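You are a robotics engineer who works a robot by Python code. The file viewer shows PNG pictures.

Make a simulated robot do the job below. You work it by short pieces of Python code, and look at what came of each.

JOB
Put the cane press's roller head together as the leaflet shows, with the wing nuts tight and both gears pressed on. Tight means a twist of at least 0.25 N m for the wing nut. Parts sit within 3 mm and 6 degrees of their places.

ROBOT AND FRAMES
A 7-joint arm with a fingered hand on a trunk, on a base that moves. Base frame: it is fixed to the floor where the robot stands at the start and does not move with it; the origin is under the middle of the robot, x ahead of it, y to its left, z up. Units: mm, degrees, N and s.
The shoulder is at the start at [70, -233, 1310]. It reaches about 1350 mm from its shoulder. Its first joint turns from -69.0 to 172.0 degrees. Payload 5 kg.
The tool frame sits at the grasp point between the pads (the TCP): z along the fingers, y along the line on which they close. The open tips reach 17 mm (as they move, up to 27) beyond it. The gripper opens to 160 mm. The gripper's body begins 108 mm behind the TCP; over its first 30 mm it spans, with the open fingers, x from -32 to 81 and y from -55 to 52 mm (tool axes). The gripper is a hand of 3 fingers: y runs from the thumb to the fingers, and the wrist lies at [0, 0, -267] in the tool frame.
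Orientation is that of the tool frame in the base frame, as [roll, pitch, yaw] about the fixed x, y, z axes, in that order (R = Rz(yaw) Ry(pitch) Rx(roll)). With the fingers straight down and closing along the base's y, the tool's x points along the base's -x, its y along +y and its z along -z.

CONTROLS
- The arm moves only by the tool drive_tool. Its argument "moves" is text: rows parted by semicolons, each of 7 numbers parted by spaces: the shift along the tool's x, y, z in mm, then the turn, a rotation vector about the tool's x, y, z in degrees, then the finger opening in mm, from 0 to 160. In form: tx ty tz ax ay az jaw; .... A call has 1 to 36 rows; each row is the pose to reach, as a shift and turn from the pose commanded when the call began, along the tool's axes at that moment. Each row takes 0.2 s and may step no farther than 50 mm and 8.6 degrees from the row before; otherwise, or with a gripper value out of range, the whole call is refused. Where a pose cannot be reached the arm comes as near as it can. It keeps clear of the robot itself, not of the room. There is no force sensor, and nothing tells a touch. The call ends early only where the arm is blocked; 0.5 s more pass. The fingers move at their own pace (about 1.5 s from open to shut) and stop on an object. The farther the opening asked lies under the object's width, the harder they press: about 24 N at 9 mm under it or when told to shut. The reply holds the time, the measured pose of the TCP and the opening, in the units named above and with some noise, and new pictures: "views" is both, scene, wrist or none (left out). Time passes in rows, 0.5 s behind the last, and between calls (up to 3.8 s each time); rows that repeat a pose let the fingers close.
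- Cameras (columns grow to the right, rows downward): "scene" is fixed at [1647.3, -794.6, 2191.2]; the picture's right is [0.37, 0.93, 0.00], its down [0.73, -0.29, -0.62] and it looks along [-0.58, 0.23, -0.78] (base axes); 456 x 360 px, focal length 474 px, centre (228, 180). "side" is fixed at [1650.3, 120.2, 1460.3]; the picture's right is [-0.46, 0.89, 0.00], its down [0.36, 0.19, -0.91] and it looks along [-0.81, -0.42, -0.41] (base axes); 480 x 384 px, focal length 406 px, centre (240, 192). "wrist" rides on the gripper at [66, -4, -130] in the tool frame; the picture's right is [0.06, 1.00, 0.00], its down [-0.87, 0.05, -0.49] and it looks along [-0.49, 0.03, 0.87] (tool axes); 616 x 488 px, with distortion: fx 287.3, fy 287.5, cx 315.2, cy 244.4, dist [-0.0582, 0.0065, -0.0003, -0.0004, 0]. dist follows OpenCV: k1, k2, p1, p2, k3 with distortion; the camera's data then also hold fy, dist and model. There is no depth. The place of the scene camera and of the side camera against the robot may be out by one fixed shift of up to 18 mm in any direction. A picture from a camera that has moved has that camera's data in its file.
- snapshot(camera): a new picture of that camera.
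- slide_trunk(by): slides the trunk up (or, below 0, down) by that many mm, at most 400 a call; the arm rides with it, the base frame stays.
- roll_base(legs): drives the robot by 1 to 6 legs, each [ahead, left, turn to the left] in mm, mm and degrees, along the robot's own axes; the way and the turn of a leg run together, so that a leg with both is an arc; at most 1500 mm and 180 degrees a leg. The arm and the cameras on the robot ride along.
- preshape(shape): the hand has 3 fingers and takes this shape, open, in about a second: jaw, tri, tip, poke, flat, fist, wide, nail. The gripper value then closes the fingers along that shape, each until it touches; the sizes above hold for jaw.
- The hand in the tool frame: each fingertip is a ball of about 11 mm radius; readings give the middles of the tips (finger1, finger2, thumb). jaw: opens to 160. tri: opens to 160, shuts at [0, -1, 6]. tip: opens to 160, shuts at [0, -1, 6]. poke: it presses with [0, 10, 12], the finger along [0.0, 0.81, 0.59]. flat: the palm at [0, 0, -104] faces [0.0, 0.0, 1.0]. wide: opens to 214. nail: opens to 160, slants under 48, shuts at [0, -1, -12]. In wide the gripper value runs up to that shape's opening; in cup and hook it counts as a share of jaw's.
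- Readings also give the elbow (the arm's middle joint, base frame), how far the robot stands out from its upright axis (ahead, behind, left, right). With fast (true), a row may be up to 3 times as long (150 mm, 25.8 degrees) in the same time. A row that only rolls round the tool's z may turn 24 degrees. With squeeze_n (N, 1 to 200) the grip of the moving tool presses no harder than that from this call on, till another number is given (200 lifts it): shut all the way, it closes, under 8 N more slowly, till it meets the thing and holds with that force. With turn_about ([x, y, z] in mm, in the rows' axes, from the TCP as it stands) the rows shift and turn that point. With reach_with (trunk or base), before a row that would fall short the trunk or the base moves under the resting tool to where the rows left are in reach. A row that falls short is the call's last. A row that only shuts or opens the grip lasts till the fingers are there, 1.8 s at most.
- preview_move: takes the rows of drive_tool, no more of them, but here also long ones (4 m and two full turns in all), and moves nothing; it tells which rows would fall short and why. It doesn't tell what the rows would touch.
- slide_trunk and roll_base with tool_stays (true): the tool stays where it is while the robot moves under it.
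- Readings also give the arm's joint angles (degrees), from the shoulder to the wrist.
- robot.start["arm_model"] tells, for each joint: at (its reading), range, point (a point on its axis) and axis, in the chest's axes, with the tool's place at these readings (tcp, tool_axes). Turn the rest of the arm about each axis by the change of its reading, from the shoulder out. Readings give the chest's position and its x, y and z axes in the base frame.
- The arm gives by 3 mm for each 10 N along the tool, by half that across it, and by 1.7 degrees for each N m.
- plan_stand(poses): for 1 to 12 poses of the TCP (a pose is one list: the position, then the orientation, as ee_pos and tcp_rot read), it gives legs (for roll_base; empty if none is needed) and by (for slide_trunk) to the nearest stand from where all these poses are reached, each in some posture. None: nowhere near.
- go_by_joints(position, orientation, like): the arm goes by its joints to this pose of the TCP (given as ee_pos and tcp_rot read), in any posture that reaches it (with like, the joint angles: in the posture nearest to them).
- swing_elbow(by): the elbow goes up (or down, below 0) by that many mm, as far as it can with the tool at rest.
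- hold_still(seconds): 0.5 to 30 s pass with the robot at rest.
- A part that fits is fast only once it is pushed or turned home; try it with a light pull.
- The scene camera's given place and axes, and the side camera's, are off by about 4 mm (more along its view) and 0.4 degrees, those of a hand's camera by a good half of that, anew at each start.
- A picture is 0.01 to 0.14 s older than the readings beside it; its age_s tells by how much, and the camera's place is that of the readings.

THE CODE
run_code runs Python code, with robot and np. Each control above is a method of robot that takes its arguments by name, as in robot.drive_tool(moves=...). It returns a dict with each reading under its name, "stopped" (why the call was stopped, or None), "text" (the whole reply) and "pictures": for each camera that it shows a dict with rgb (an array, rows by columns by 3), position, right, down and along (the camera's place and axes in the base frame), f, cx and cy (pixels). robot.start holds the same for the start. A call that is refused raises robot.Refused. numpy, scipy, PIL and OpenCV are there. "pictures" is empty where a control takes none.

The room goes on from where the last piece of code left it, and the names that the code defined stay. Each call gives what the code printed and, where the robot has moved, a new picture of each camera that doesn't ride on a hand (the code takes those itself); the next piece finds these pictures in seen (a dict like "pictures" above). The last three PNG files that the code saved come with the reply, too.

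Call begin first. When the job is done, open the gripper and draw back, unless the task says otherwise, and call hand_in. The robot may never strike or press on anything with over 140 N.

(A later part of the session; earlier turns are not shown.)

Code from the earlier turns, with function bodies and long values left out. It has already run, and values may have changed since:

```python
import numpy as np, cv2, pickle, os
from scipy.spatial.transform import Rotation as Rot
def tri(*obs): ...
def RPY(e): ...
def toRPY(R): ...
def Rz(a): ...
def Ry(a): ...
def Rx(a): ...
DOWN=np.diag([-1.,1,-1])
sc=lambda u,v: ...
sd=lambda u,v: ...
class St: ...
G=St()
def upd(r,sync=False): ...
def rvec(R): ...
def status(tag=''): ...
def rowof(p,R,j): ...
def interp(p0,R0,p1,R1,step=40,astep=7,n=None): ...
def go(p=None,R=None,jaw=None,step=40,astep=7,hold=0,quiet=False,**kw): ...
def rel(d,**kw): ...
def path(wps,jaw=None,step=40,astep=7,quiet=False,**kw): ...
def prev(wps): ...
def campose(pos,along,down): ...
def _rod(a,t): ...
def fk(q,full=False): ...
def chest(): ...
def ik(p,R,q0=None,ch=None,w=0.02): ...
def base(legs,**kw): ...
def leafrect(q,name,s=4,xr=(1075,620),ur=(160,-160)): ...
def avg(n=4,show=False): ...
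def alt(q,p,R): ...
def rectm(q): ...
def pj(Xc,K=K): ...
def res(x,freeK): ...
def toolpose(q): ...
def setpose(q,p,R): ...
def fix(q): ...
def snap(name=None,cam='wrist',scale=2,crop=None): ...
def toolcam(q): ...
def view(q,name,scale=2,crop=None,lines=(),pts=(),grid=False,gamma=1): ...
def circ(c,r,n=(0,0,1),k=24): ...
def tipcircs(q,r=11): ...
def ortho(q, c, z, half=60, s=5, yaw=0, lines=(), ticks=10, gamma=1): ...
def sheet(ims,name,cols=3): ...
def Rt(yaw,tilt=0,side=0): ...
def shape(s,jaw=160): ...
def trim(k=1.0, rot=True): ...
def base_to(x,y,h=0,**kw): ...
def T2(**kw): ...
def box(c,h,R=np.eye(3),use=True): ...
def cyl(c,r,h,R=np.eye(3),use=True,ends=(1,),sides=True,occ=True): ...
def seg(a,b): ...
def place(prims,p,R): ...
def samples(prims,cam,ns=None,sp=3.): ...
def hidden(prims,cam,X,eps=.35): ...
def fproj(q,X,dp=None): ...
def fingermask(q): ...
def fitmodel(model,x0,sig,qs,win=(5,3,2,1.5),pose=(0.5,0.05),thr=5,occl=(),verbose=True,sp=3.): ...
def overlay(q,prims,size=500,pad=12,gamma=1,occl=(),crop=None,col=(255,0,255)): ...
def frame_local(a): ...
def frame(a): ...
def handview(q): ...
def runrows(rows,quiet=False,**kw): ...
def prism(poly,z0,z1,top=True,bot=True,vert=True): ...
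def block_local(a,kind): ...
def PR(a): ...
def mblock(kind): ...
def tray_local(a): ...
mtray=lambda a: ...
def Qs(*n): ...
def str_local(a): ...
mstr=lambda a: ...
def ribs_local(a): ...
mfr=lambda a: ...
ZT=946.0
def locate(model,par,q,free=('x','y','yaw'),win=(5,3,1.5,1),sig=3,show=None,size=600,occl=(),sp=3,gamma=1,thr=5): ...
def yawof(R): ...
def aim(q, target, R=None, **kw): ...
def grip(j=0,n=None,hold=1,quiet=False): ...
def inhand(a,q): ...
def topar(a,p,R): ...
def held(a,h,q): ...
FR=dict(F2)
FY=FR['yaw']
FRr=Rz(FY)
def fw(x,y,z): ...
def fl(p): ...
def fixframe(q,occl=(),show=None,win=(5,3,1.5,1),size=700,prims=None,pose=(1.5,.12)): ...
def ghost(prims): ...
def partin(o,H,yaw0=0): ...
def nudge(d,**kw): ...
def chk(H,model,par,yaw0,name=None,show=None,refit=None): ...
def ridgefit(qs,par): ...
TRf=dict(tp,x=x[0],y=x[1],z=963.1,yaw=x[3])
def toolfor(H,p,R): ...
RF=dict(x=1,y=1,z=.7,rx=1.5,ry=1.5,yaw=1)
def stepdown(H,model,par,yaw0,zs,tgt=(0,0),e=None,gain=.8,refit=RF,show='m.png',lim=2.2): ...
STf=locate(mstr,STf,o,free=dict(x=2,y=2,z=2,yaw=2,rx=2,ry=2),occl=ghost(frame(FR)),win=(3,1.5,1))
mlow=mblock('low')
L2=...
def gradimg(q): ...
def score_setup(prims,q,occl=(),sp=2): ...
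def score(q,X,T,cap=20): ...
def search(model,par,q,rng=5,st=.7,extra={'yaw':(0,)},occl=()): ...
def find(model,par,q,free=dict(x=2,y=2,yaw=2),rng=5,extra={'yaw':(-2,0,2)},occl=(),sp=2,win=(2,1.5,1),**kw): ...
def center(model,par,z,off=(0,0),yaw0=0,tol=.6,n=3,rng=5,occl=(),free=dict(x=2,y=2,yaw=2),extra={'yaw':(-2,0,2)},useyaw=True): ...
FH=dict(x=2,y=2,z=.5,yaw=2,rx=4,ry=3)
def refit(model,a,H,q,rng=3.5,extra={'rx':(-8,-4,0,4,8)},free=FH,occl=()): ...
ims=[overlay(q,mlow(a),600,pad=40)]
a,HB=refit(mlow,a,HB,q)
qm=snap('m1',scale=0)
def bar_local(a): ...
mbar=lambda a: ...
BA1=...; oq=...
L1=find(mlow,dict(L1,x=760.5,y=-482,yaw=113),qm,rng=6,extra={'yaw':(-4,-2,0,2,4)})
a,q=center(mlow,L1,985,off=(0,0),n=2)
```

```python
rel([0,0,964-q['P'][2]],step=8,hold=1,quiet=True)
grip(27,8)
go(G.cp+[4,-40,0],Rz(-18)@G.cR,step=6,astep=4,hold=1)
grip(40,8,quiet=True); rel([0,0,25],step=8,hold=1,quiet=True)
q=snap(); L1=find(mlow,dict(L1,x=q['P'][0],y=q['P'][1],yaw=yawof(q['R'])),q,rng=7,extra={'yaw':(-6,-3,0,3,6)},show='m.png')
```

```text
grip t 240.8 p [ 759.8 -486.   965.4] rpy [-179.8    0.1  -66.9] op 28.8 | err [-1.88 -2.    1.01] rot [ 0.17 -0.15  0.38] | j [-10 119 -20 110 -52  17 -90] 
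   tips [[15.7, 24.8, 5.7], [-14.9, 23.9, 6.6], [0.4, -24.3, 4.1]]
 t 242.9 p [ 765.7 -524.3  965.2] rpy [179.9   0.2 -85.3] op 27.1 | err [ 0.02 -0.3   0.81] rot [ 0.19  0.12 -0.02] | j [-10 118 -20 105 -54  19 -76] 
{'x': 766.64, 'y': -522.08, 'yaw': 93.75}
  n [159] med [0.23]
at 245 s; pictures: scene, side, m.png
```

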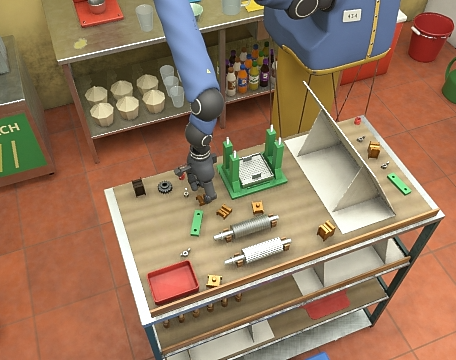

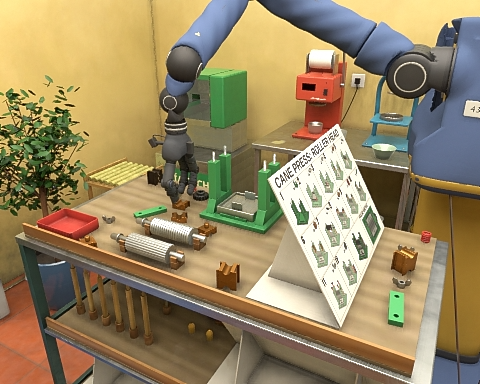

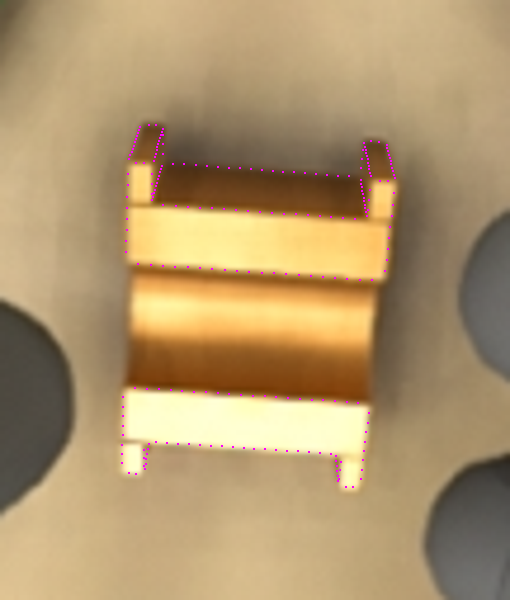

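```python
go([L1['x'],L1['y']-10,1005],jaw=52,quiet=True)
go(None,Rt(L1['yaw']-90),quiet=True,astep=12)
go([L1['x'],L1['y']+2,986],step=10,hold=1,quiet=True)
a,q=center(mlow,L1,985,off=(0,-2.4),yaw0=-90,n=2)
rel([0,0,-20.5],step=7,hold=1,quiet=True)
a,q=center(mlow,a,964,off=(0,-2.4),yaw0=-90,n=2,rng=2.8)
grip(0,12,hold=2)
q=snap(); a,HB=refit(mlow,a,inhand(a,q),q,extra={'ry':(-4,0,4)},free=dict(FH,rx=2,ry=4))
ims=[overlay(q,mlow(a),600,pad=40)]
rel([0,0,12],step=3,hold=3,quiet=True)
q=snap(); a,HB=refit(mlow,a,HB,q,extra={'ry':(-4,0,4)},free=dict(FH,rx=2,ry=4))
sheet(ims+[overlay(q,mlow(a),600,pad=40)],'m.png')
```

```text
{'x': 765.76, 'y': -521.68, 'yaw': 93.7}
  n [149] med [0.17]
  centre off [-0.14 -0.12 -2.4 ] -0.33
{'x': 766.31, 'y': -522.66, 'yaw': 93.18}
  n [147] med [0.27]
  centre off [-0.05  0.3  -1.49] -0.27
{'x': 766.74, 'y': -522.6, 'yaw': 93.61}
  n [148] med [0.29]
  centre off [-0.49 -0.28  0.05] 0.11
grip t 252.2 p [ 767.2 -520.3  963.8] rpy [ 179.9    0.  -176.5] op 32.5 | err [ 0.68 -0.12  0.34] rot [0.1  0.01 0.08] | j [ -3 107 -14 104 -69  12  11] 
   tips [[15.6, 26.6, 6.2], [-15.3, 25.8, 5.5], [0.6, -28.8, 5.1]]
{'z': 946.55, 'x': 766.22, 'y': -522.61, 'yaw': 94.5, 'rx': 0.74, 'ry': 0.45}
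  n [103] med [0.23]
  inhand [ 0.99 -2.76 17.35] [ 0.17  0.97 91.  ] 32.5 [[15.6, 26.6, 6.2], [-15.3, 25.8, 5.5], [0.6, -28.8, 5.1]]
{'z': 959.88, 'x': 766.37, 'y': -523.32, 'yaw': 94.31, 'rx': 0.4, 'ry': 0.62}
  n [107] med [0.19]
  inhand [ 1.03 -2.86 17.04] [-0.17  0.83 90.83] 32.5 [[15.6, 26.6, 6.2], [-15.3, 25.8, 5.5], [0.6, -28.8, 5.1]]
at 254 s; pictures: scene, side, m.png
```

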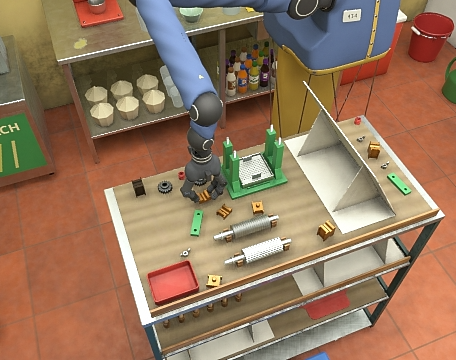

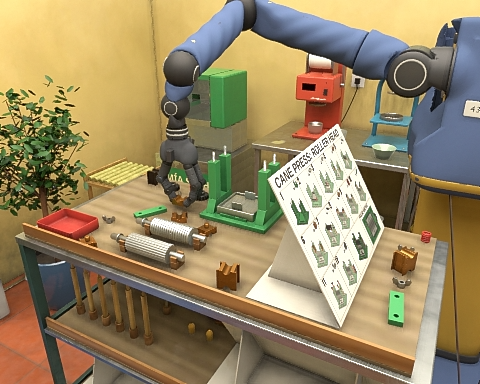

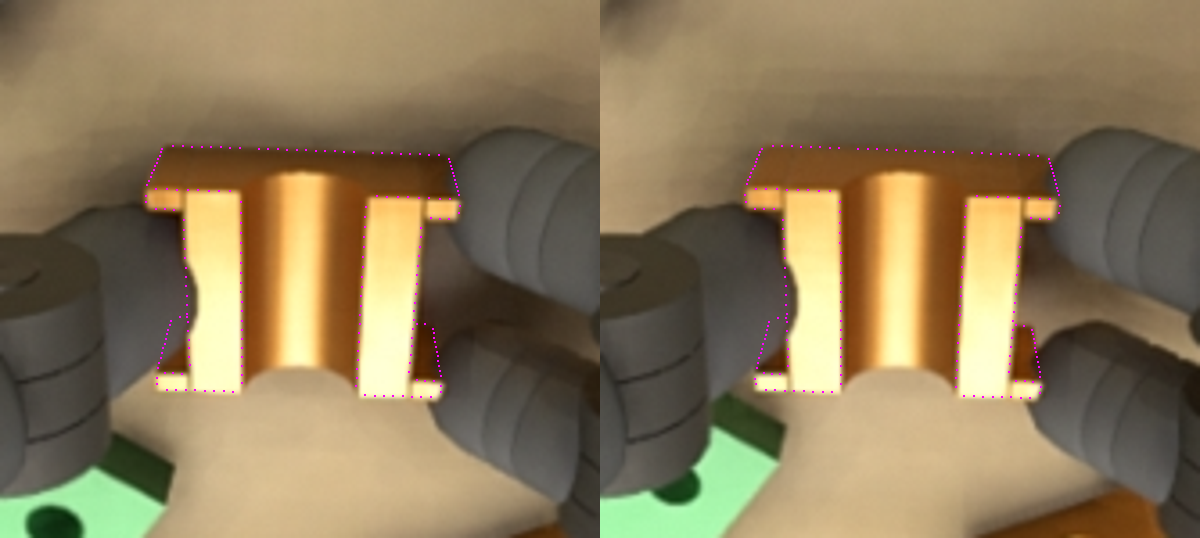

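```python
def onbar(a,HB):
    pt,Rt_=toolfor(HB,[BA1['x'],BA1['y'],ZT+BA1['H']+14],Rz(BA1['yaw']+180))
    go(np.r_[G.cp[:2],pt[2]+8],step=10,quiet=True)
    go(pt,Rt_,step=15,astep=7,hold=1,quiet=True)
    b=BA1
    for i,dz in enumerate([6,2.5]):
        q=snap(); b=find(mbar,b,q,rng=2.8,extra={'yaw':(0,)},occl=ghost(mlow(held(a,HB,q))),free=dict(x=2,y=2,yaw=1))
        d=np.array([b['x'],b['y'],ZT+b['H']+dz])-(q['P']+q['R']@HB[0]); print('  off',d); rel(d*[.85,.85,1],step=4,hold=1,quiet=True)
    q=snap(); z=(q['P']+q['R']@HB[0])[2]; rel([0,0,ZT+b['H']-.8-z],step=2,hold=1)
    q=snap(); a,HB=refit(mlow,a,HB,q,extra={'ry':(0,)},rng=1.4,free=dict(FH,rx=2,ry=4))
    grip(50,12,quiet=True); rel([0,0,30],step=8,hold=1,quiet=True)
    go([b['x'],b['y'],1000],Rt(b['yaw']),jaw=44,astep=12,hold=1,quiet=True)
    q=snap(); a=find(mlow,dict(a,z=ZT+b['H'],rx=0,ry=0),q,rng=4)
    b=find(mbar,b,q,rng=2.8,occl=ghost(mlow(a)))
    print('block on bar',Rz(-b['yaw'])@(PR(a)[0]-PR(b)[0]),a['yaw']-b['yaw']-180)
    overlay(q,mlow(a)+mbar(b),700,pad=30).save('m.png')
    return a,b
a,BA1=onbar(a,HB)
```

```text
{'x': 844.26, 'y': -573.74, 'yaw': -29.25}
  n [64] med [0.17]
  off [-1.18 -0.13 -9.11]
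{'x': 842.88, 'y': -573.55, 'yaw': -29.09}
  n [41] med [0.21]
  off [-1.18  0.04 -1.59]
 t 259.5 p [ 839.9 -571.5  974.3] rpy [ 179.4    0.4 -120. ] op 32.6 | err [0.11 0.31 0.88] rot [-0.03 -0.03  0.1 ] | j [-24 117  -5  91 -58  24 -47] 
{'z': 957.83, 'x': 842.41, 'y': -573.05, 'yaw': 150.99, 'rx': 0.38, 'ry': 0.1}
  n [100] med [0.16]
  inhand [ 1.25 -2.9  16.74] [ 0.03  1.16 90.94] 32.6 [[15.6, 26.6, 6.2], [-15.3, 25.8, 5.5], [0.6, -28.8, 5.1]]
{'x': 843.54, 'y': -572.36, 'yaw': 151.44}
  n [147] med [0.28]
{'x': 844.32, 'y': -573.23, 'yaw': -29.22}
  n [116] med [0.24]
block on bar [-1.11  0.38 11.41] 0.6588177315020971
at 265 s; pictures: scene, side, m.png
```

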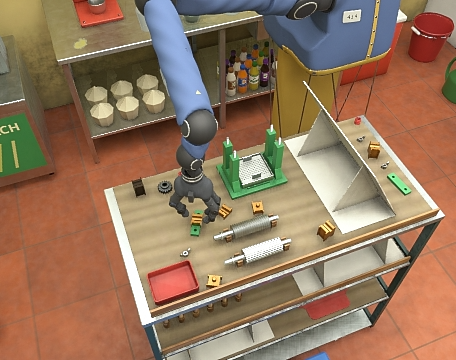

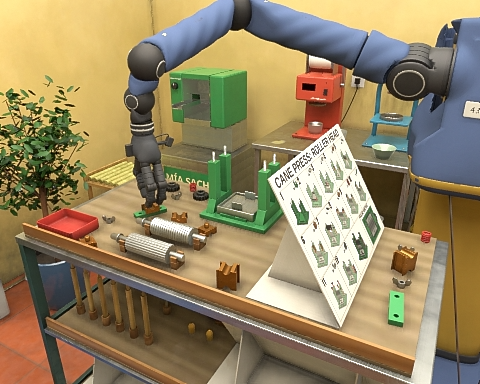

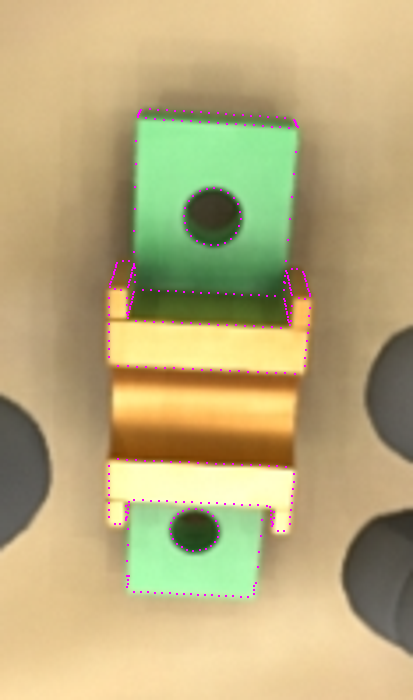

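```python
def pickoffbar(a,z=966.3):
    a=dict(a,yaw=a['yaw']-180)
    go([a['x'],a['y'],985],Rt(a['yaw']),step=10,hold=1,quiet=True)
    a,q=center(mlow,a,970,off=(0,-.8),n=2,rng=2.8)
    a,q=center(mlow,a,z,off=(0,-.8),n=3,rng=1.4)
    grip(0,12,hold=2)
    q=snap(); a,HB=refit(mlow,a,inhand(a,q),q)
    ims=[overlay(q,mlow(a),600,pad=40)]
    rel([0,0,10],step=3,hold=8,quiet=True)
    q=snap(); a,HB=refit(mlow,a,HB,q)
    sheet(ims+[overlay(q,mlow(a),600,pad=40)],'m.png')
    return a,HB
a,HB=pickoffbar(a)
```

```text
{'x': 842.96, 'y': -574.23, 'yaw': -28.83}
  n [152] med [0.23]
  centre off [ -0.45  -0.04 -15.59] -0.55
{'x': 842.95, 'y': -572.94, 'yaw': -28.76}
  n [142] med [0.27]
  centre off [-0.01 -0.02 -1.09] -0.02
{'x': 842.95, 'y': -572.93, 'yaw': -28.73}
  n [142] med [0.29]
  centre off [-0.01 -0.01 -4.79] 0.01
{'x': 843.0, 'y': -572.71, 'yaw': -28.97}
  n [144] med [0.24]
  centre off [ 0.03  0.27 -1.34] -0.24
{'x': 842.28, 'y': -572.98, 'yaw': -28.85}
  n [151] med [0.27]
  centre off [ 0.27  0.34 -0.76] -0.09
grip t 269.8 p [ 841.3 -572.6  966.9] rpy [179.7  -0.1 151.3] op 26.9 | err [-1.88 -0.42  0.36] rot [ 0.31 -0.06  0.64] | j [-26 110   5  90 -68  18  37] 
   tips [[14.7, 23.8, 6.4], [-14.4, 23.7, 5.6], [0.8, -24.9, 5.3]]
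{'z': 958.19, 'x': 842.87, 'y': -572.41, 'yaw': -28.68, 'rx': -1.39, 'ry': 0.02}
  n [131] med [0.28]
  inhand [-0.31  0.39  8.68] [-1.72 -0.09  0.08] 26.9 [[14.7, 23.8, 6.4], [-14.4, 23.7, 5.6], [0.8, -24.9, 5.3]]
{'z': 968.5, 'x': 844.12, 'y': -572.8, 'yaw': -29.02, 'rx': -1.39, 'ry': -0.23}
  n [136] med [0.24]
  inhand [-0.23  0.32  8.43] [-1.74 -0.4  -0.29] 26.9 [[14.7, 23.8, 6.4], [-14.4, 23.7, 5.6], [0.8, -24.9, 5.3]]
at 272 s; pictures: scene, side, m.png
```

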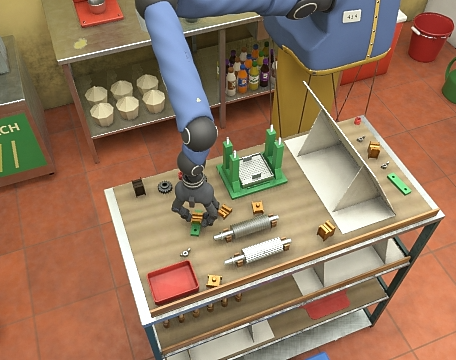

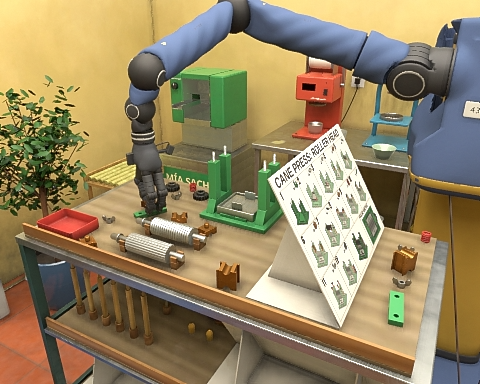

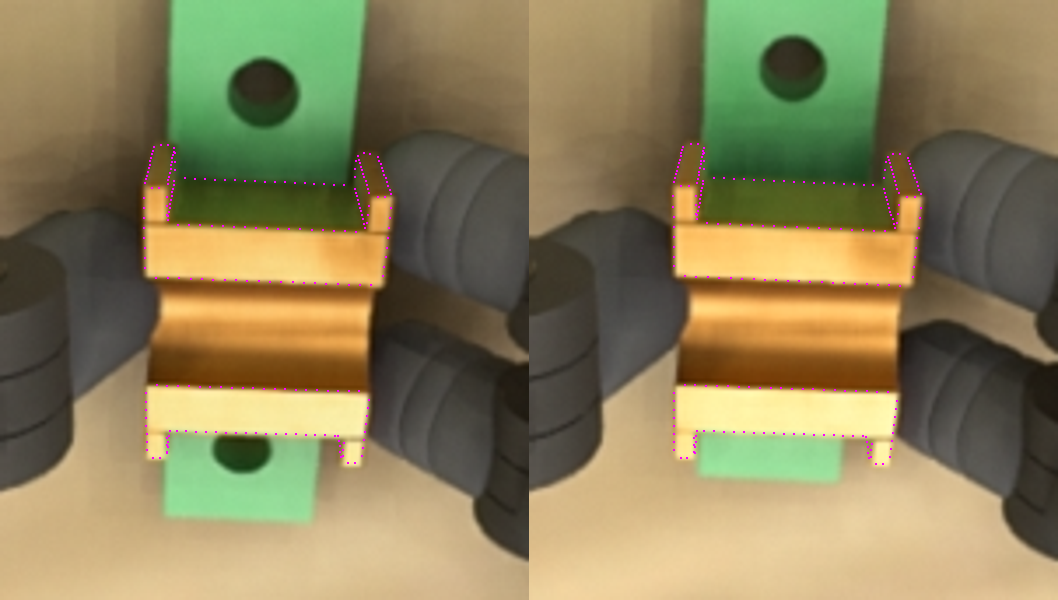

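```python
PY=74.6
def overslot(a,HB,sy,model,zb=1140,yaw0=0):
    go(np.r_[G.cp[:2],1175],step=30,quiet=True)
    pt,Rt_=toolfor(HB,fw(0,sy*PY,1160),Rz(FY+yaw0))
    go(pt,Rt_,hold=1,quiet=True); trim(.7)
    go(pt-[0,0,1160-zb],Rt_,step=10,hold=1,quiet=True)
    e,er=chk(HB,model,a,yaw0,refit=RF); return e,er,G.H
e,er,HB=overslot(a,HB,-1,mlow)
e=stepdown(HB,mlow,a,0,[1120,1110],tgt=(0,-PY),e=e,show=None)
overlay(G.o,frame(FR)+mlow(held(a,G.H,G.o)),900,crop=[220,140,410,330]).save('m.png')
```

```text
pose fix [-0.15  1.   -0.08] [ 0.02 -0.13  0.08]
{'z': 1141.92, 'x': 729.16, 'y': -410.67, 'yaw': -0.85, 'rx': 0.33, 'ry': 0.03}
  n [97] med [0.24]
  inhand [-0.19  0.48  8.18] [-1.5  -0.53 -0.26]
  part in frame [   0.81  -73.79 1141.92] [0.33 0.03 0.05]
 t 279.5 p [ 729.1 -411.6 1127.7] rpy [178.3  -0.7 179.4] op 26.6 | err [1.6  1.08 1.2 ] rot [-0.04  0.3   0.  ] | j [  8 122 -15 118 -69  27  27] 
  pose fix [0.71 0.4  0.83] [-0.01 -0.08  0.06]
{'z': 1119.73, 'x': 730.24, 'y': -411.05, 'yaw': -0.44, 'rx': 1.45, 'ry': 1.0}
  n [98] med [0.27]
  inhand [-0.13  0.02  8.34] [-0.32  0.43  0.14]
  part in frame [   1.9   -74.15 1119.73] [1.44 1.   0.45]
 t 280.4 p [ 727.9 -412.3 1117.5] rpy [178.2  -0.7 179.4] op 26.6 | err [1.93 0.71 0.73] rot [0.06 0.3  0.  ] | j [  8 122 -15 118 -68  26  28] 
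  pose fix [ 0.34 -0.54 -0.28] [-0.03 -0.14  0.1 ]
{'z': 1108.82, 'x': 728.41, 'y': -412.19, 'yaw': -0.72, 'rx': 1.44, 'ry': 1.04}
  n [93] med [0.23]
  inhand [-0.06 -0.13  8.24] [-0.39  0.52 -0.12]
  part in frame [   0.09  -75.32 1108.82] [1.44 1.04 0.17]
at 280 s; pictures: scene, side, m.png
```

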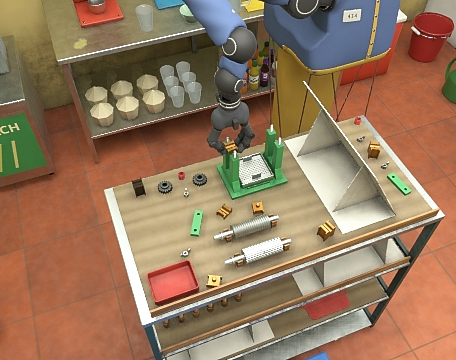

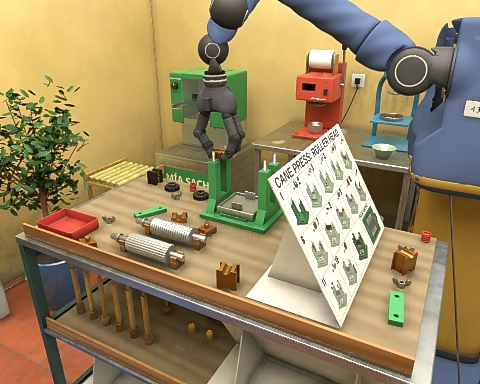

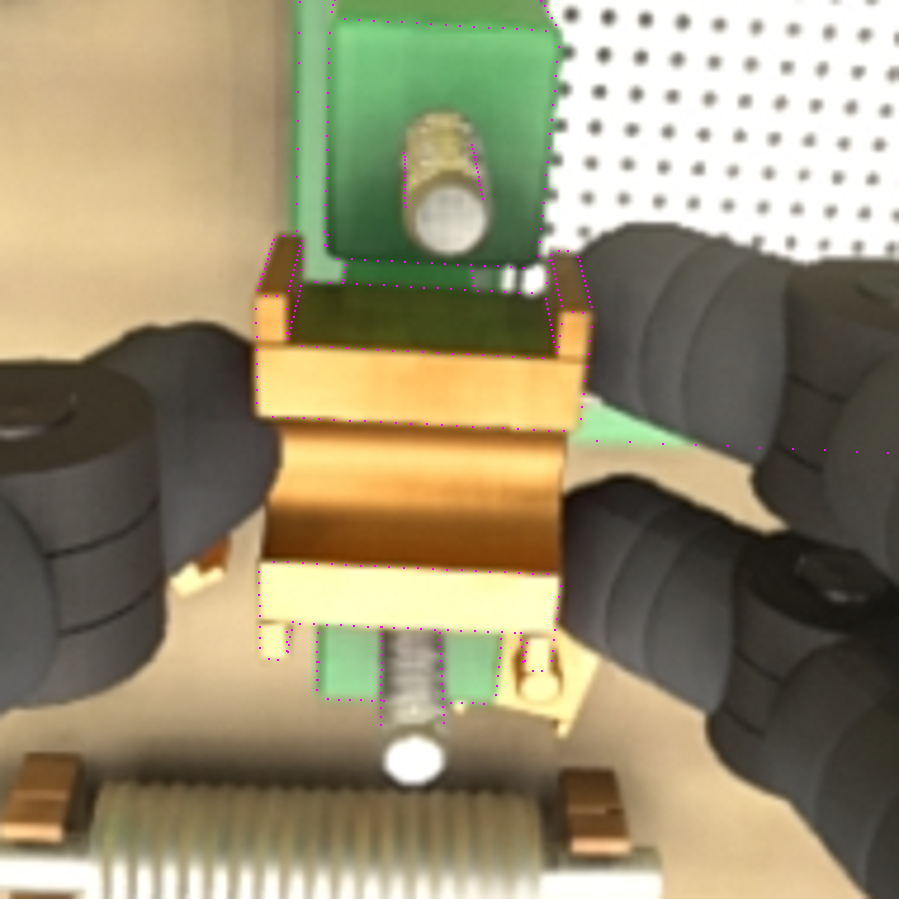

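```python
def turnpart(H,er,gain=.85,d=(0,0,0),**kw):
    # turn the held part about its own origin by -er (frame axes), and shift it by d (frame axes)
    dR=Rot.from_rotvec(-gain*(FRr@er),degrees=True).as_matrix(); c=G.cp+G.cR@H[0]+FRr@np.array(d,float); R=dR@G.cR
    go(c-R@H[0],R,hold=1,**kw)
HB=G.H
turnpart(HB,np.array([1.44,1.04,.1]),d=(0,.6,0))
e=stepdown(HB,mlow,a,0,[1106,1102,1097,1090],tgt=(0,-PY),show=None)
overlay(G.o,frame(FR)+mlow(held(a,G.H,G.o)),700,crop=[220,140,410,330]).save('m.png')
```

```text
t 281.3 p [ 727.9 -412.2 1117.9] rpy [179.4   0.6 179.3] op 26.6 | err [2.05 0.03 1.13] rot [ 0.08 -0.12 -0.01] | j [  8 122 -16 120 -68  24  28] 
  pose fix [-0.14  0.89  0.12] [-0.01 -0.07  0.16]
  part in frame [   0.2   -74.92 1109.81] [ 0.15 -0.14  0.22]
 t 281.8 p [ 726.9 -410.9 1113.1] rpy [179.4   0.6 179.3] op 26.6 | err [1.2  1.07 0.14] rot [ 0.08 -0.12 -0.01] | j [  8 122 -16 120 -68  24  28] 
  pose fix [ 0.46  0.39 -0.38] [ 0.02 -0.05  0.14]
{'z': 1105.24, 'x': 728.4, 'y': -410.64, 'yaw': -0.57, 'rx': 0.48, 'ry': -0.07}
  n [95] med [0.21]
  inhand [-0.1  -0.1   8.33] [-0.13  0.59 -0.05]
  part in frame [   0.05  -73.77 1105.24] [ 0.48 -0.07  0.33]
 t 282.3 p [ 728.9 -412.1 1109.4] rpy [179.4   0.6 179.3] op 26.3 | err [ 3.25  0.54 -0.32] rot [ 0.08 -0.12 -0.01] | j [  8 121 -16 120 -68  24  28] 
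  pose fix [-0.32  0.36  0.55] [-0.02 -0.09  0.17]
{'z': 1101.97, 'x': 729.12, 'y': -411.58, 'yaw': -0.85, 'rx': 0.48, 'ry': -0.3}
  n [96] med [0.19]
  inhand [-0.11  0.1   8.25] [-0.11  0.34 -0.32]
  part in frame [   0.79  -74.7  1101.97] [ 0.48 -0.3   0.05]
 t 283.0 p [ 727.8 -412.4 1104.7] rpy [179.4   0.6 179.3] op 26.3 | err [ 2.78  0.15 -0.05] rot [ 0.08 -0.12 -0.01] | j [  8 121 -16 120 -68  23  28] 
  pose fix [-0.01 -0.03  0.19] [ 0.01 -0.12  0.13]
{'z': 1097.3, 'x': 727.99, 'y': -411.53, 'yaw': -0.88, 'rx': 0.77, 'ry': -0.37}
  n [90] med [0.2]
  inhand [-0.14  0.18  8.25] [ 0.17  0.29 -0.32]
  part in frame [  -0.34  -74.67 1097.3 ] [ 0.77 -0.37  0.03]
 t 284.0 p [ 727.9 -411.5 1097.2] rpy [179.3   0.5 179.2] op 26.3 | err [ 2.61  1.   -0.25] rot [ 0.19 -0.02 -0.11] | j [  8 121 -16 120 -67  22  29] 
  pose fix [ 0.25 -0.87  0.69] [-0.04 -0.11  0.2 ]
{'z': 1089.98, 'x': 728.54, 'y': -411.63, 'yaw': -0.77, 'rx': 0.88, 'ry': -0.36}
  n [88] med [0.21]
  inhand [-0.22  0.31  8.41] [ 0.24  0.26 -0.22]
  part in frame [   0.21  -74.76 1089.98] [ 0.88 -0.36  0.14]
at 284 s; pictures: scene, side, m.png
```

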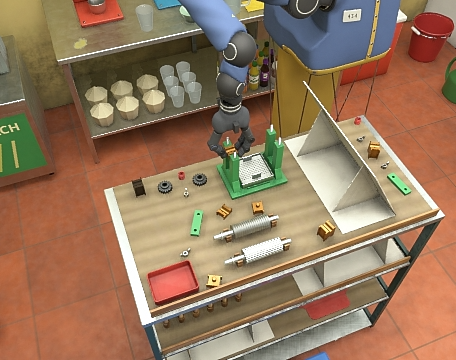

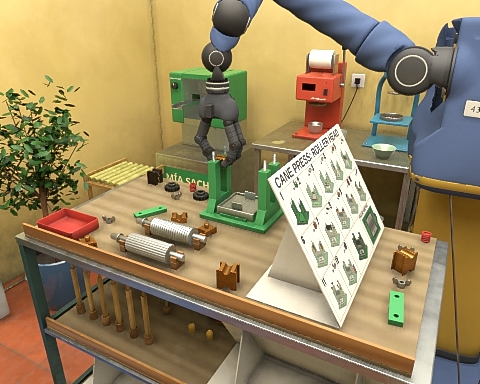

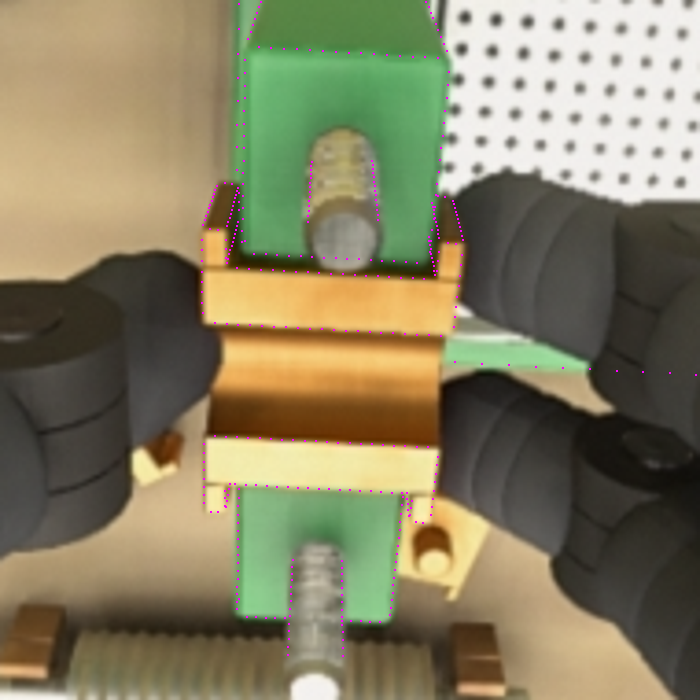

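```python
HB=G.H
e=stepdown(HB,mlow,a,0,[1070,1048,1028,1019,1016],tgt=(0,-PY),e=e,show=None,refit=None,gain=.6)
view(G.o,'m.png',1.6)
```

```text
t 285.1 p [ 726.9 -413.5 1077.3] rpy [179.3   0.5 179.2] op 26.3 | err [ 1.73 -1.09 -0.17] rot [ 0.19 -0.02 -0.11] | j [  7 119 -17 120 -67  20  29] 
  pose fix [1.08 0.88 2.05] [ 0.01 -0.16  0.17]
  part in frame [   0.63  -74.11 1070.53] [ 0.9  -0.4   0.15]
 t 286.4 p [ 727.6 -411.9 1055.7] rpy [179.3   0.5 179.2] op 26.3 | err [2.82 0.8  0.76] rot [ 0.19 -0.02 -0.11] | j [  6 118 -18 120 -66  18  29] 
  pose fix [0.02 0.55 1.31] [-0.1  -0.19  0.24]
  part in frame [  -0.25  -73.94 1048.51] [ 0.82 -0.44  0.14]
 t 287.7 p [ 727.1 -412.6 1036.1] rpy [179.3   0.5 179.2] op 26.3 | err [2.17 0.5  1.66] rot [ 0.19 -0.02 -0.11] | j [  5 117 -19 121 -65  17  29] 
  pose fix [0.55 0.38 0.62] [-0.05 -0.13  0.17]
  part in frame [  -0.31  -74.62 1028.51] [ 0.85 -0.39  0.08]
 t 288.4 p [ 725.9 -412.6 1026.4] rpy [179.3   0.5 179.2] op 26.3 | err [0.79 0.49 1.48] rot [ 0.19 -0.02 -0.11] | j [  5 116 -19 120 -64  16  29] 
  pose fix [ 1.28 -0.07 -0.24] [-0.01 -0.23  0.23]
  part in frame [  -0.21  -74.7  1017.59] [ 0.9  -0.46  0.15]
 t 289.0 p [ 727.  -411.3 1024.3] rpy [179.3   0.5 179.2] op 26.3 | err [1.76 1.73 0.97] rot [ 0.19 -0.02 -0.11] | j [  5 116 -19 120 -64  16  29] 
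  pose fix [ 0.92 -0.51  0.55] [-0.03 -0.12  0.2 ]
  part in frame [   0.2   -74.42 1016.65] [ 0.88 -0.38  0.14]
at 289 s; pictures: scene, side, m.png
```

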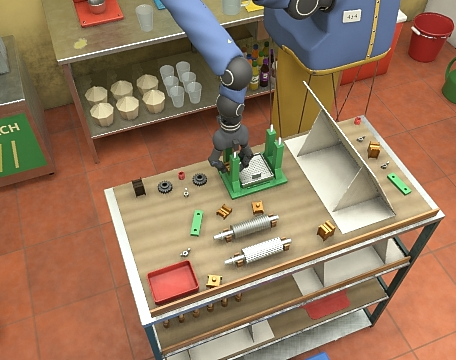

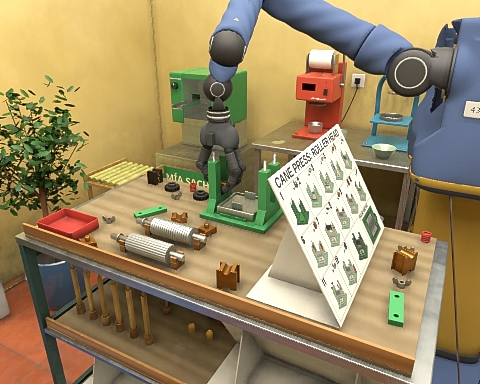

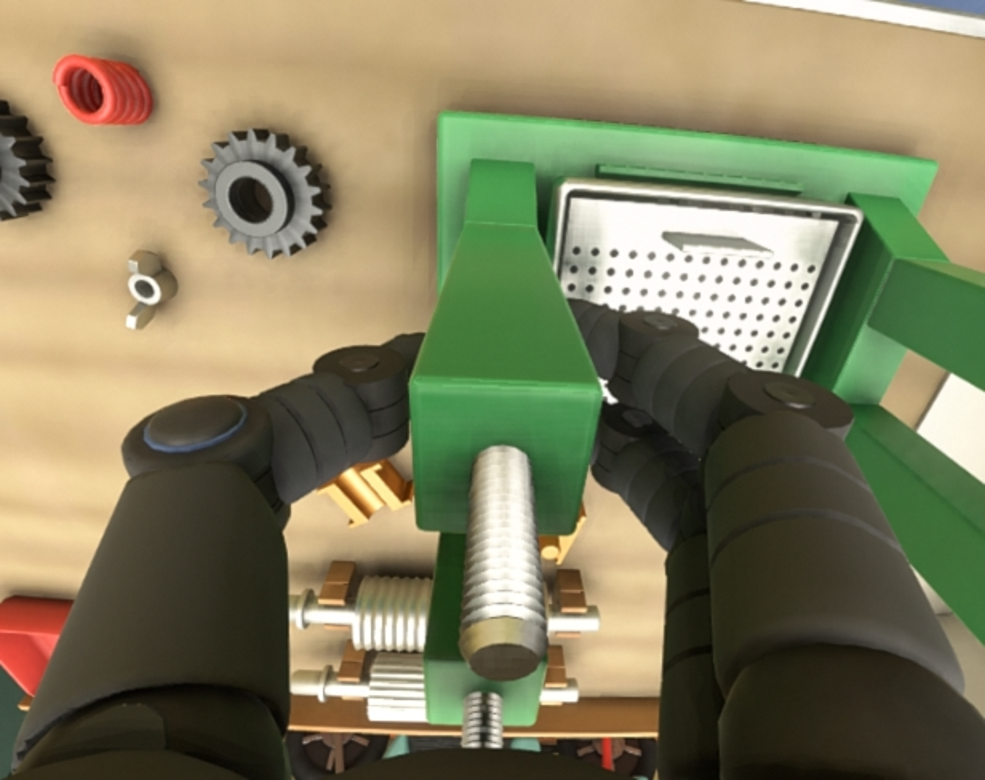

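```python
e=stepdown(HB,mlow,a,0,[1014,1011.5],tgt=(0,-PY),e=e,show=None,refit=None,gain=0,lim=1.6)
grip(42,12,quiet=True,hold=2)
nudge([0,0,140],step=25,quiet=True,hold=1)
go(fw(55,-PY,1160),Rt(FY),jaw=100,hold=1,quiet=True)
q=snap(); bp=dict(L1,x=fw(0,-PY,0)[0],y=fw(0,-PY,0)[1],z=FR['zs'],yaw=FY,rx=0,ry=0)
o=fixframe(q,ghost(mlow(bp)))
b=locate(mlow,bp,o,free=dict(x=1,y=1,z=3,rx=2,ry=2),win=(2,1.5,1),occl=ghost(frame(FR)),sp=2); print(fl(PR(b)[0]))
overlay(o,mlow(b),700,pad=50,occl=ghost(frame(FR))).save('m.png')
```

```text
t 289.7 p [ 727.2 -411.6 1021.9] rpy [179.3   0.5 179.2] op 26.3 | err [1.96 1.43 1.22] rot [ 0.19 -0.02 -0.11] | j [  5 116 -19 120 -64  16  29] 
  pose fix [-0.1  -0.34  0.56] [-0.   -0.07  0.22]
  part in frame [   0.13  -74.76 1013.61] [ 0.9  -0.34  0.13]
 t 290.4 p [ 727.2 -412.  1019. ] rpy [179.3   0.5 179.2] op 26.5 | err [1.96 1.03 0.42] rot [ 0.19 -0.02 -0.11] | j [  5 116 -19 121 -64  15  29] 
  pose fix [0.36 0.33 0.39] [-0.05 -0.08  0.22]
  part in frame [   0.11  -74.37 1011.6 ] [ 0.86 -0.35  0.17]
  pose fix [-0.96  0.11  1.01] [-0.07 -0.11  0.11]
{'z': 996.87, 'x': 728.29, 'y': -411.58, 'rx': -0.68, 'ry': 0.03}
  n [90] med [0.19]
[ -0.04 -74.71 996.87]
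at 295 s; pictures: scene, side, m.png
```

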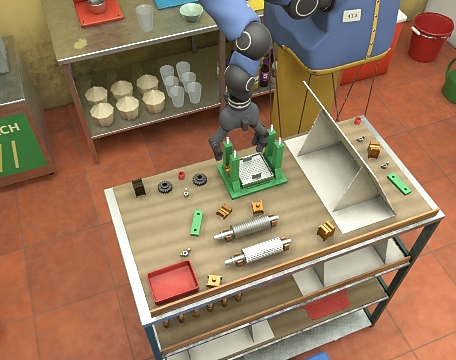

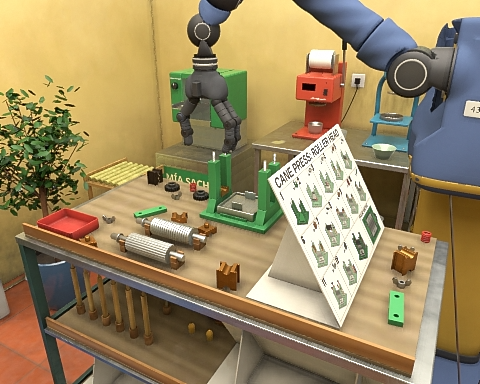

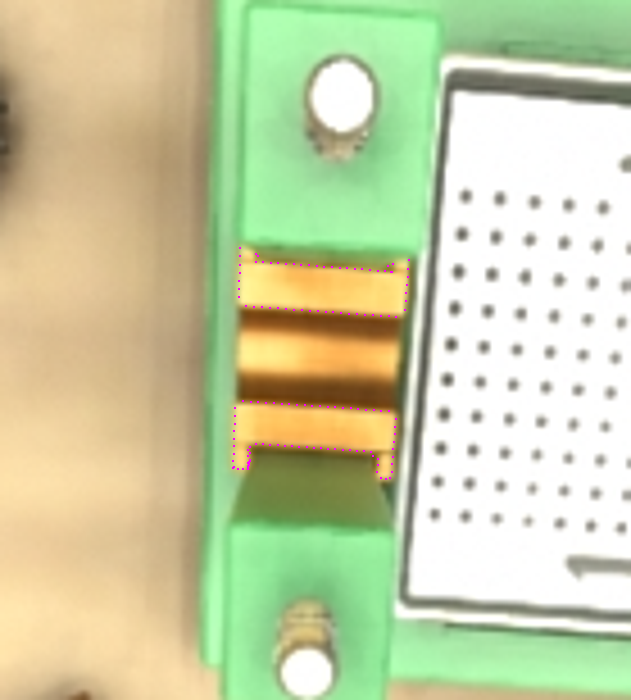

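```python
G.parts={'low-':b}
G.extra=ghost(mtray(TRf))+ghost(mstr(STf))+ghost(mlow(b))
go([L2['x'],L2['y']-20,1160],Rt(60),jaw=42,quiet=True)
go([L2['x'],L2['y'],1060],Rt(L2['yaw']),quiet=True); trim(.8)
go([L2['x'],L2['y'],990],step=15,hold=1,quiet=True)
a,q=center(mlow,L2,985,n=2)
rel([0,0,964-q['P'][2]],step=8,hold=1,quiet=True)
grip(27,8,quiet=True)
go(G.cp+[-45,-25,0],step=8,quiet=True)
go(G.cp+[-25,-18,0],Rz(-27)@G.cR,step=6,astep=4,hold=1)
grip(40,8,quiet=True); rel([0,0,25],step=8,hold=1,quiet=True)
q=snap(); L2=find(mlow,dict(L2,x=q['P'][0],y=q['P'][1],yaw=yawof(q['R'])),q,rng=7,extra={'yaw':(-6,-3,0,3,6)},show='m.png')
```

```text
{'x': 837.7, 'y': -480.62, 'yaw': 120.02}
  n [160] med [0.23]
  centre off [-0.02 -1.25 -4.62] -0.47
{'x': 837.23, 'y': -478.57, 'yaw': 120.01}
  n [153] med [0.23]
  centre off [-0.65  0.45 -0.32] 0.0
 t 307.6 p [ 766.2 -525.4  965.6] rpy [-179.6    0.1  -86.8] op 25.9 | err [-1.14 -2.63  0.85] rot [ 0.28 -0.3   0.03] | j [-14 124 -24 106 -43  22 -70] 
{'x': 768.63, 'y': -523.68, 'yaw': 94.66}
  n [157] med [0.24]
at 310 s; pictures: scene, side, m.png
```

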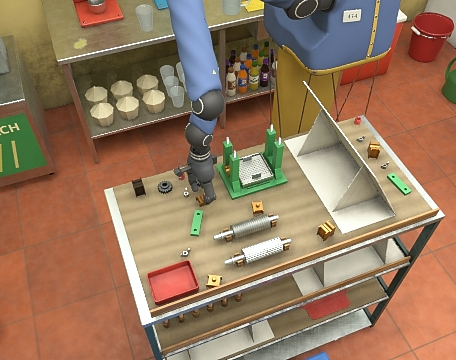

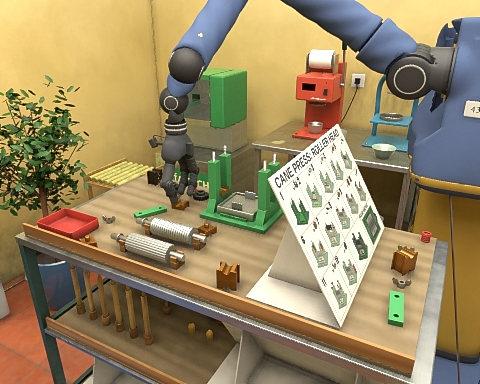

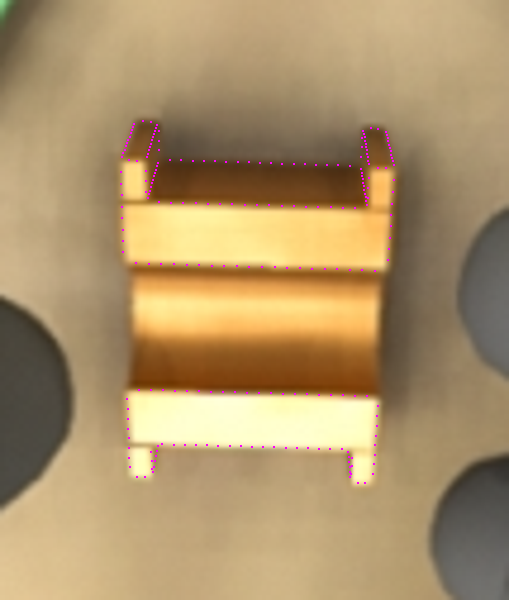

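```python
go([L2['x'],L2['y']-10,1005],jaw=52,quiet=True)
go(None,Rt(L2['yaw']-90),quiet=True,astep=12)
go([L2['x'],L2['y']+2,986],step=10,hold=1,quiet=True)
a,q=center(mlow,L2,985,off=(0,-2.4),yaw0=-90,n=2)
rel([0,0,-20.5],step=7,hold=1,quiet=True)
a,q=center(mlow,a,964,off=(0,-2.4),yaw0=-90,n=2,rng=2.8)
grip(0,12,hold=2)
q=snap(); a,HB=refit(mlow,a,inhand(a,q),q,extra={'ry':(-4,0,4)},free=dict(FH,rx=2,ry=4))
rel([0,0,12],step=3,hold=3,quiet=True)
q=snap(); a,HB=refit(mlow,a,HB,q,extra={'ry':(-4,0,4)},free=dict(FH,rx=2,ry=4))
assert 30<q['op']<35 and abs(HB[0][2]-17.3)<1.5
a,BA1=onbar(a,HB)
assert np.hypot(a['x']-BA1['x'],a['y']-BA1['y'])<2.5
a,HB=pickoffbar(a)
```

```text
{'x': 769.07, 'y': -524.32, 'yaw': 94.65}
  n [148] med [0.15]
  centre off [1.26 2.27 0.81] 0.07
{'x': 769.2, 'y': -523.29, 'yaw': 94.5}
  n [148] med [0.16]
  centre off [ 0.43  0.87 -0.69] 0.03
{'x': 768.88, 'y': -522.41, 'yaw': 94.47}
  n [148] med [0.25]
  centre off [ 0.55 -0.33 -1.  ] -0.04
{'x': 768.82, 'y': -523.98, 'yaw': 94.69}
  n [148] med [0.19]
  centre off [ 0.31  0.04 -0.04] 0.16
grip t 317.8 p [ 768.4 -521.6  964.1] rpy [ 179.8    0.1 -175.5] op 31.2 | err [-1.77 -1.57 -1.24] rot [ 0.21 -0.08 -0.2 ] | j [ -8 114 -17 105 -59  17  13] 
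   tips [[14.7, 27.3, 7.4], [-15.1, 26.8, 5.4], [-0.2, -26.6, 4.8]]
{'z': 946.59, 'x': 768.95, 'y': -523.16, 'yaw': 95.02, 'rx': 0.63, 'ry': 0.01}
  n [101] med [0.22]
  inhand [ 0.03 -1.75 17.56] [ 0.37  0.71 90.49] 31.2 [[14.7, 27.3, 7.4], [-15.1, 26.8, 5.4], [-0.2, -26.6, 4.8]]
{'z': 958.98, 'x': 769.78, 'y': -523.01, 'yaw': 95.03, 'rx': 0.18, 'ry': 0.21}
  n [103] med [0.2]
  inhand [-0.06 -1.8  17.24] [-0.17  0.46 90.55] 31.4 [[14.7, 27.3, 7.4], [-15.1, 26.8, 5.4], [-0.2, -26.6, 4.8]]
{'x': 842.82, 'y': -573.35, 'yaw': -29.03}
  n [58] med [0.21]
  off [-0.34  0.54 -6.39]
{'x': 841.59, 'y': -573.34, 'yaw': -29.07}
  n [53] med [0.21]
  off [-2.17  0.03 -2.86]
 t 324.3 p [ 840.4 -573.2  974.1] rpy [ 179.5    0.4 -120.1] op 31.4 | err [-0.27 -1.18 -1.58] rot [ 0.24 -0.02 -0.33] | j [-25 123 -12  92 -48  28 -43] 
{'z': 958.05, 'x': 842.23, 'y': -574.41, 'yaw': 150.47, 'rx': 0.84, 'ry': -0.01}
  n [100] med [0.18]
  inhand [ 0.41 -1.85 16.78] [ 0.55  1.35 90.53] 31.4 [[14.7, 27.3, 7.4], [-15.1, 26.8, 5.4], [-0.2, -26.6, 4.8]]
{'x': 842.89, 'y': -574.86, 'yaw': 150.64}
  n [158] med [0.29]
{'x': 843.22, 'y': -574.31, 'yaw': -29.26}
  n [117] med [0.19]
block on bar [-0.02 -0.65 11.41] -0.09709921244603947
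{'x': 842.67, 'y': -573.94, 'yaw': -29.52}
  n [148] med [0.25]
  centre off [  0.54   3.18 -13.3 ] -0.17
{'x': 843.22, 'y': -574.32, 'yaw': -29.57}
  n [144] med [0.29]
  centre off [ 0.11  0.11 -2.54] 0.26
{'x': 843.23, 'y': -574.31, 'yaw': -29.61}
  n [143] med [0.3]
  centre off [ 0.12  0.12 -6.24] 0.22
{'x': 842.6, 'y': -574.22, 'yaw': -29.85}
  n [150] med [0.32]
  centre off [-0.01  0.27 -1.71] -0.44
{'x': 842.85, 'y': -574.17, 'yaw': -29.57}
  n [148] med [0.29]
  centre off [ 0.42 -0.34 -0.12] 0.29
grip t 333.9 p [ 842.5 -573.5  966.9] rpy [179.7  -0.3 150.2] op 26.8 | err [-0.94 -1.68 -0.04] rot [ 0.41  0.11 -0.06] | j [-26 113   1  90 -64  20  40] 
   tips [[14.7, 24.3, 5.2], [-14.3, 24.7, 5.8], [0.4, -25.1, 4.8]]
{'z': 958.24, 'x': 843.33, 'y': -573.35, 'yaw': -29.73, 'rx': -0.88, 'ry': 0.05}
  n [132] med [0.32]
  inhand [-0.53  0.03  8.14] [-1.12 -0.27  0.07] 26.8 [[14.7, 24.3, 5.2], [-14.3, 24.7, 5.8], [0.4, -25.1, 4.8]]
{'z': 967.36, 'x': 843.36, 'y': -573.61, 'yaw': -29.58, 'rx': -1.12, 'ry': 0.23}
  n [130] med [0.24]
  inhand [-0.41  0.02  7.89] [-1.37 -0.07  0.23] 26.8 [[14.7, 24.3, 5.2], [-14.3, 24.7, 5.8], [0.4, -25.1, 4.8]]
at 336 s; pictures: scene, side, m.png
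```

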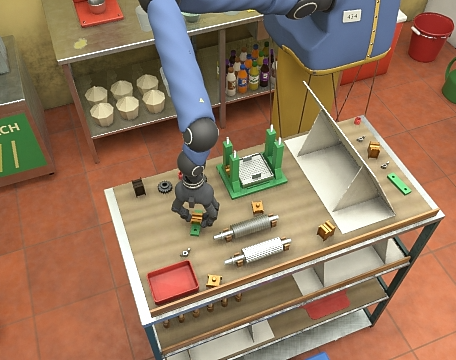

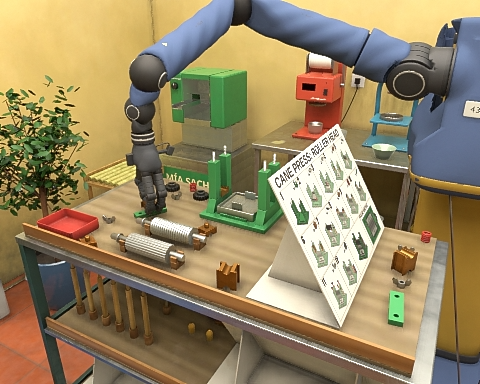

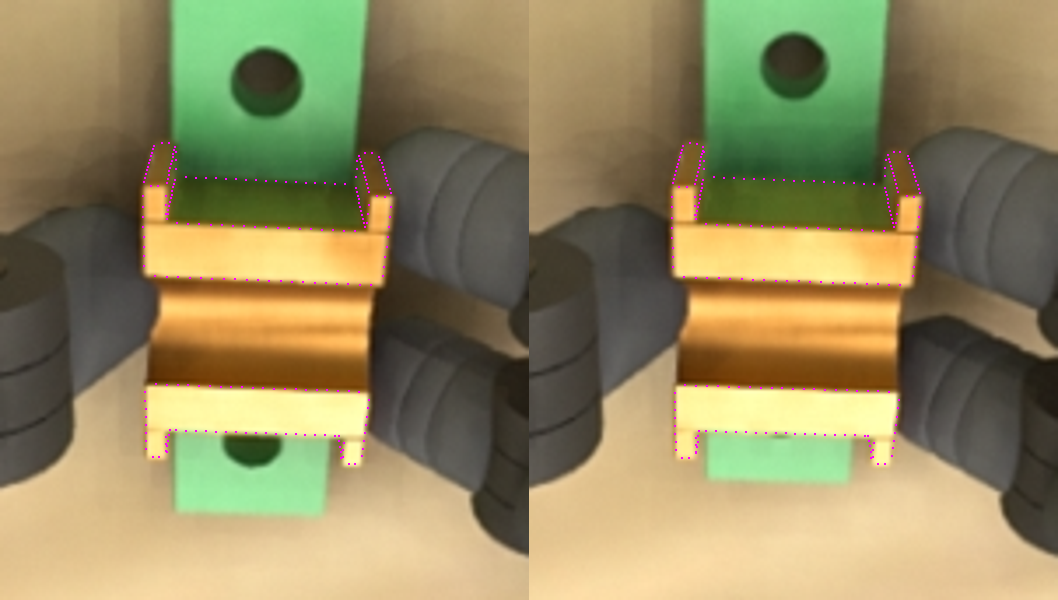

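```python
import io,contextlib
def hush(f,*a,**k):
    b=io.StringIO()
    try:
        with contextlib.redirect_stdout(b): return f(*a,**k)
    except BaseException:
        print(b.getvalue()[-1500:]); raise
def chq(H,model,par,yaw0,refit=None):
    e,er=hush(chk,H,model,par,yaw0,refit=refit); print('  part',e,'tilt',er,'| inhand',G.H[0],'op',G.L['opening'],'dz',round(G.o['P'][2]-G.cp[2],1)); return e,er
def down(H,model,par,yaw0,zs,tgt,e,gain=.7,refit=None,lim=2.2,step=5):
    for z in zs:
        nudge([gain*(tgt[0]-e[0]),gain*(tgt[1]-e[1]),z-e[2]],step=step,hold=1,quiet=True)
        e,er=chq(H,model,par,yaw0,refit)
        if e[2]-z>lim: print('HELD UP by',e[2]-z); break
    return e,er
def lineup(a,HB,model,tgt,z,yaw0=0,tol=.55,n=4,refit=RF):
    for i in range(n):
        e,er=chq(HB,model,a,yaw0,refit); HB=G.H
        d=np.array([tgt[0]-e[0],tgt[1]-e[1],z-e[2]])
        if np.abs(d[:2]).max()<tol and np.abs(er).max()<.9 and abs(d[2])<1.5 or i==n-1: break
        turnpart(HB,er*(np.abs(er)>.5),d=d*[.75,.75,1],quiet=True,step=6)
    return e,er,HB
HB=(HB[0],DOWN@Rot.from_rotvec([-.4,.1,0],degrees=True).as_matrix())
e,er,HB=hush(overslot,a,HB,1,mlow)
e,er,HB=lineup(a,HB,mlow,(0,PY),1115,n=2)
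e,er,HB=lineup(a,HB,mlow,(0,PY),1108)
e,er=down(HB,mlow,a,0,[1103,1098,1090],(0,PY),e,refit=RF)
overlay(G.o,frame(FR)+mlow(held(a,G.H,G.o)),600,crop=[220,140,410,330]).save('m.png')
```

```text
part [   1.04   73.06 1140.73] tilt [ 0.25 -0.23  0.33] | inhand [-0.39  0.29  7.71] op 27.2 dz 0.5
  part [   1.65   75.07 1115.2 ] tilt [ 0.46 -0.29  0.4 ] | inhand [-0.35  0.42  7.57] op 27.2 dz 0.6
  part [   1.64   75.15 1115.27] tilt [ 0.7  -0.32  0.46] | inhand [-0.34  0.48  7.54] op 27.2 dz 0.6
  part [   0.36   74.82 1106.73] tilt [ 0.17 -0.41  0.39] | inhand [-0.33  0.5   7.56] op 27.2 dz -0.6
  part [   0.63   74.23 1102.74] tilt [ 0.16 -0.66  0.36] | inhand [-0.47  0.52  7.65] op 27.2 dz -0.8
  part [   0.26   74.33 1098.5 ] tilt [ 0.12 -0.68  0.36] | inhand [-0.47  0.5   7.69] op 27.1 dz -0.2
  part [   0.03   73.94 1090.41] tilt [-0.24 -0.37  0.21] | inhand [-0.45  0.35  7.63] op 27.1 dz 0.1
at 346 s; pictures: scene, side, m.png
```

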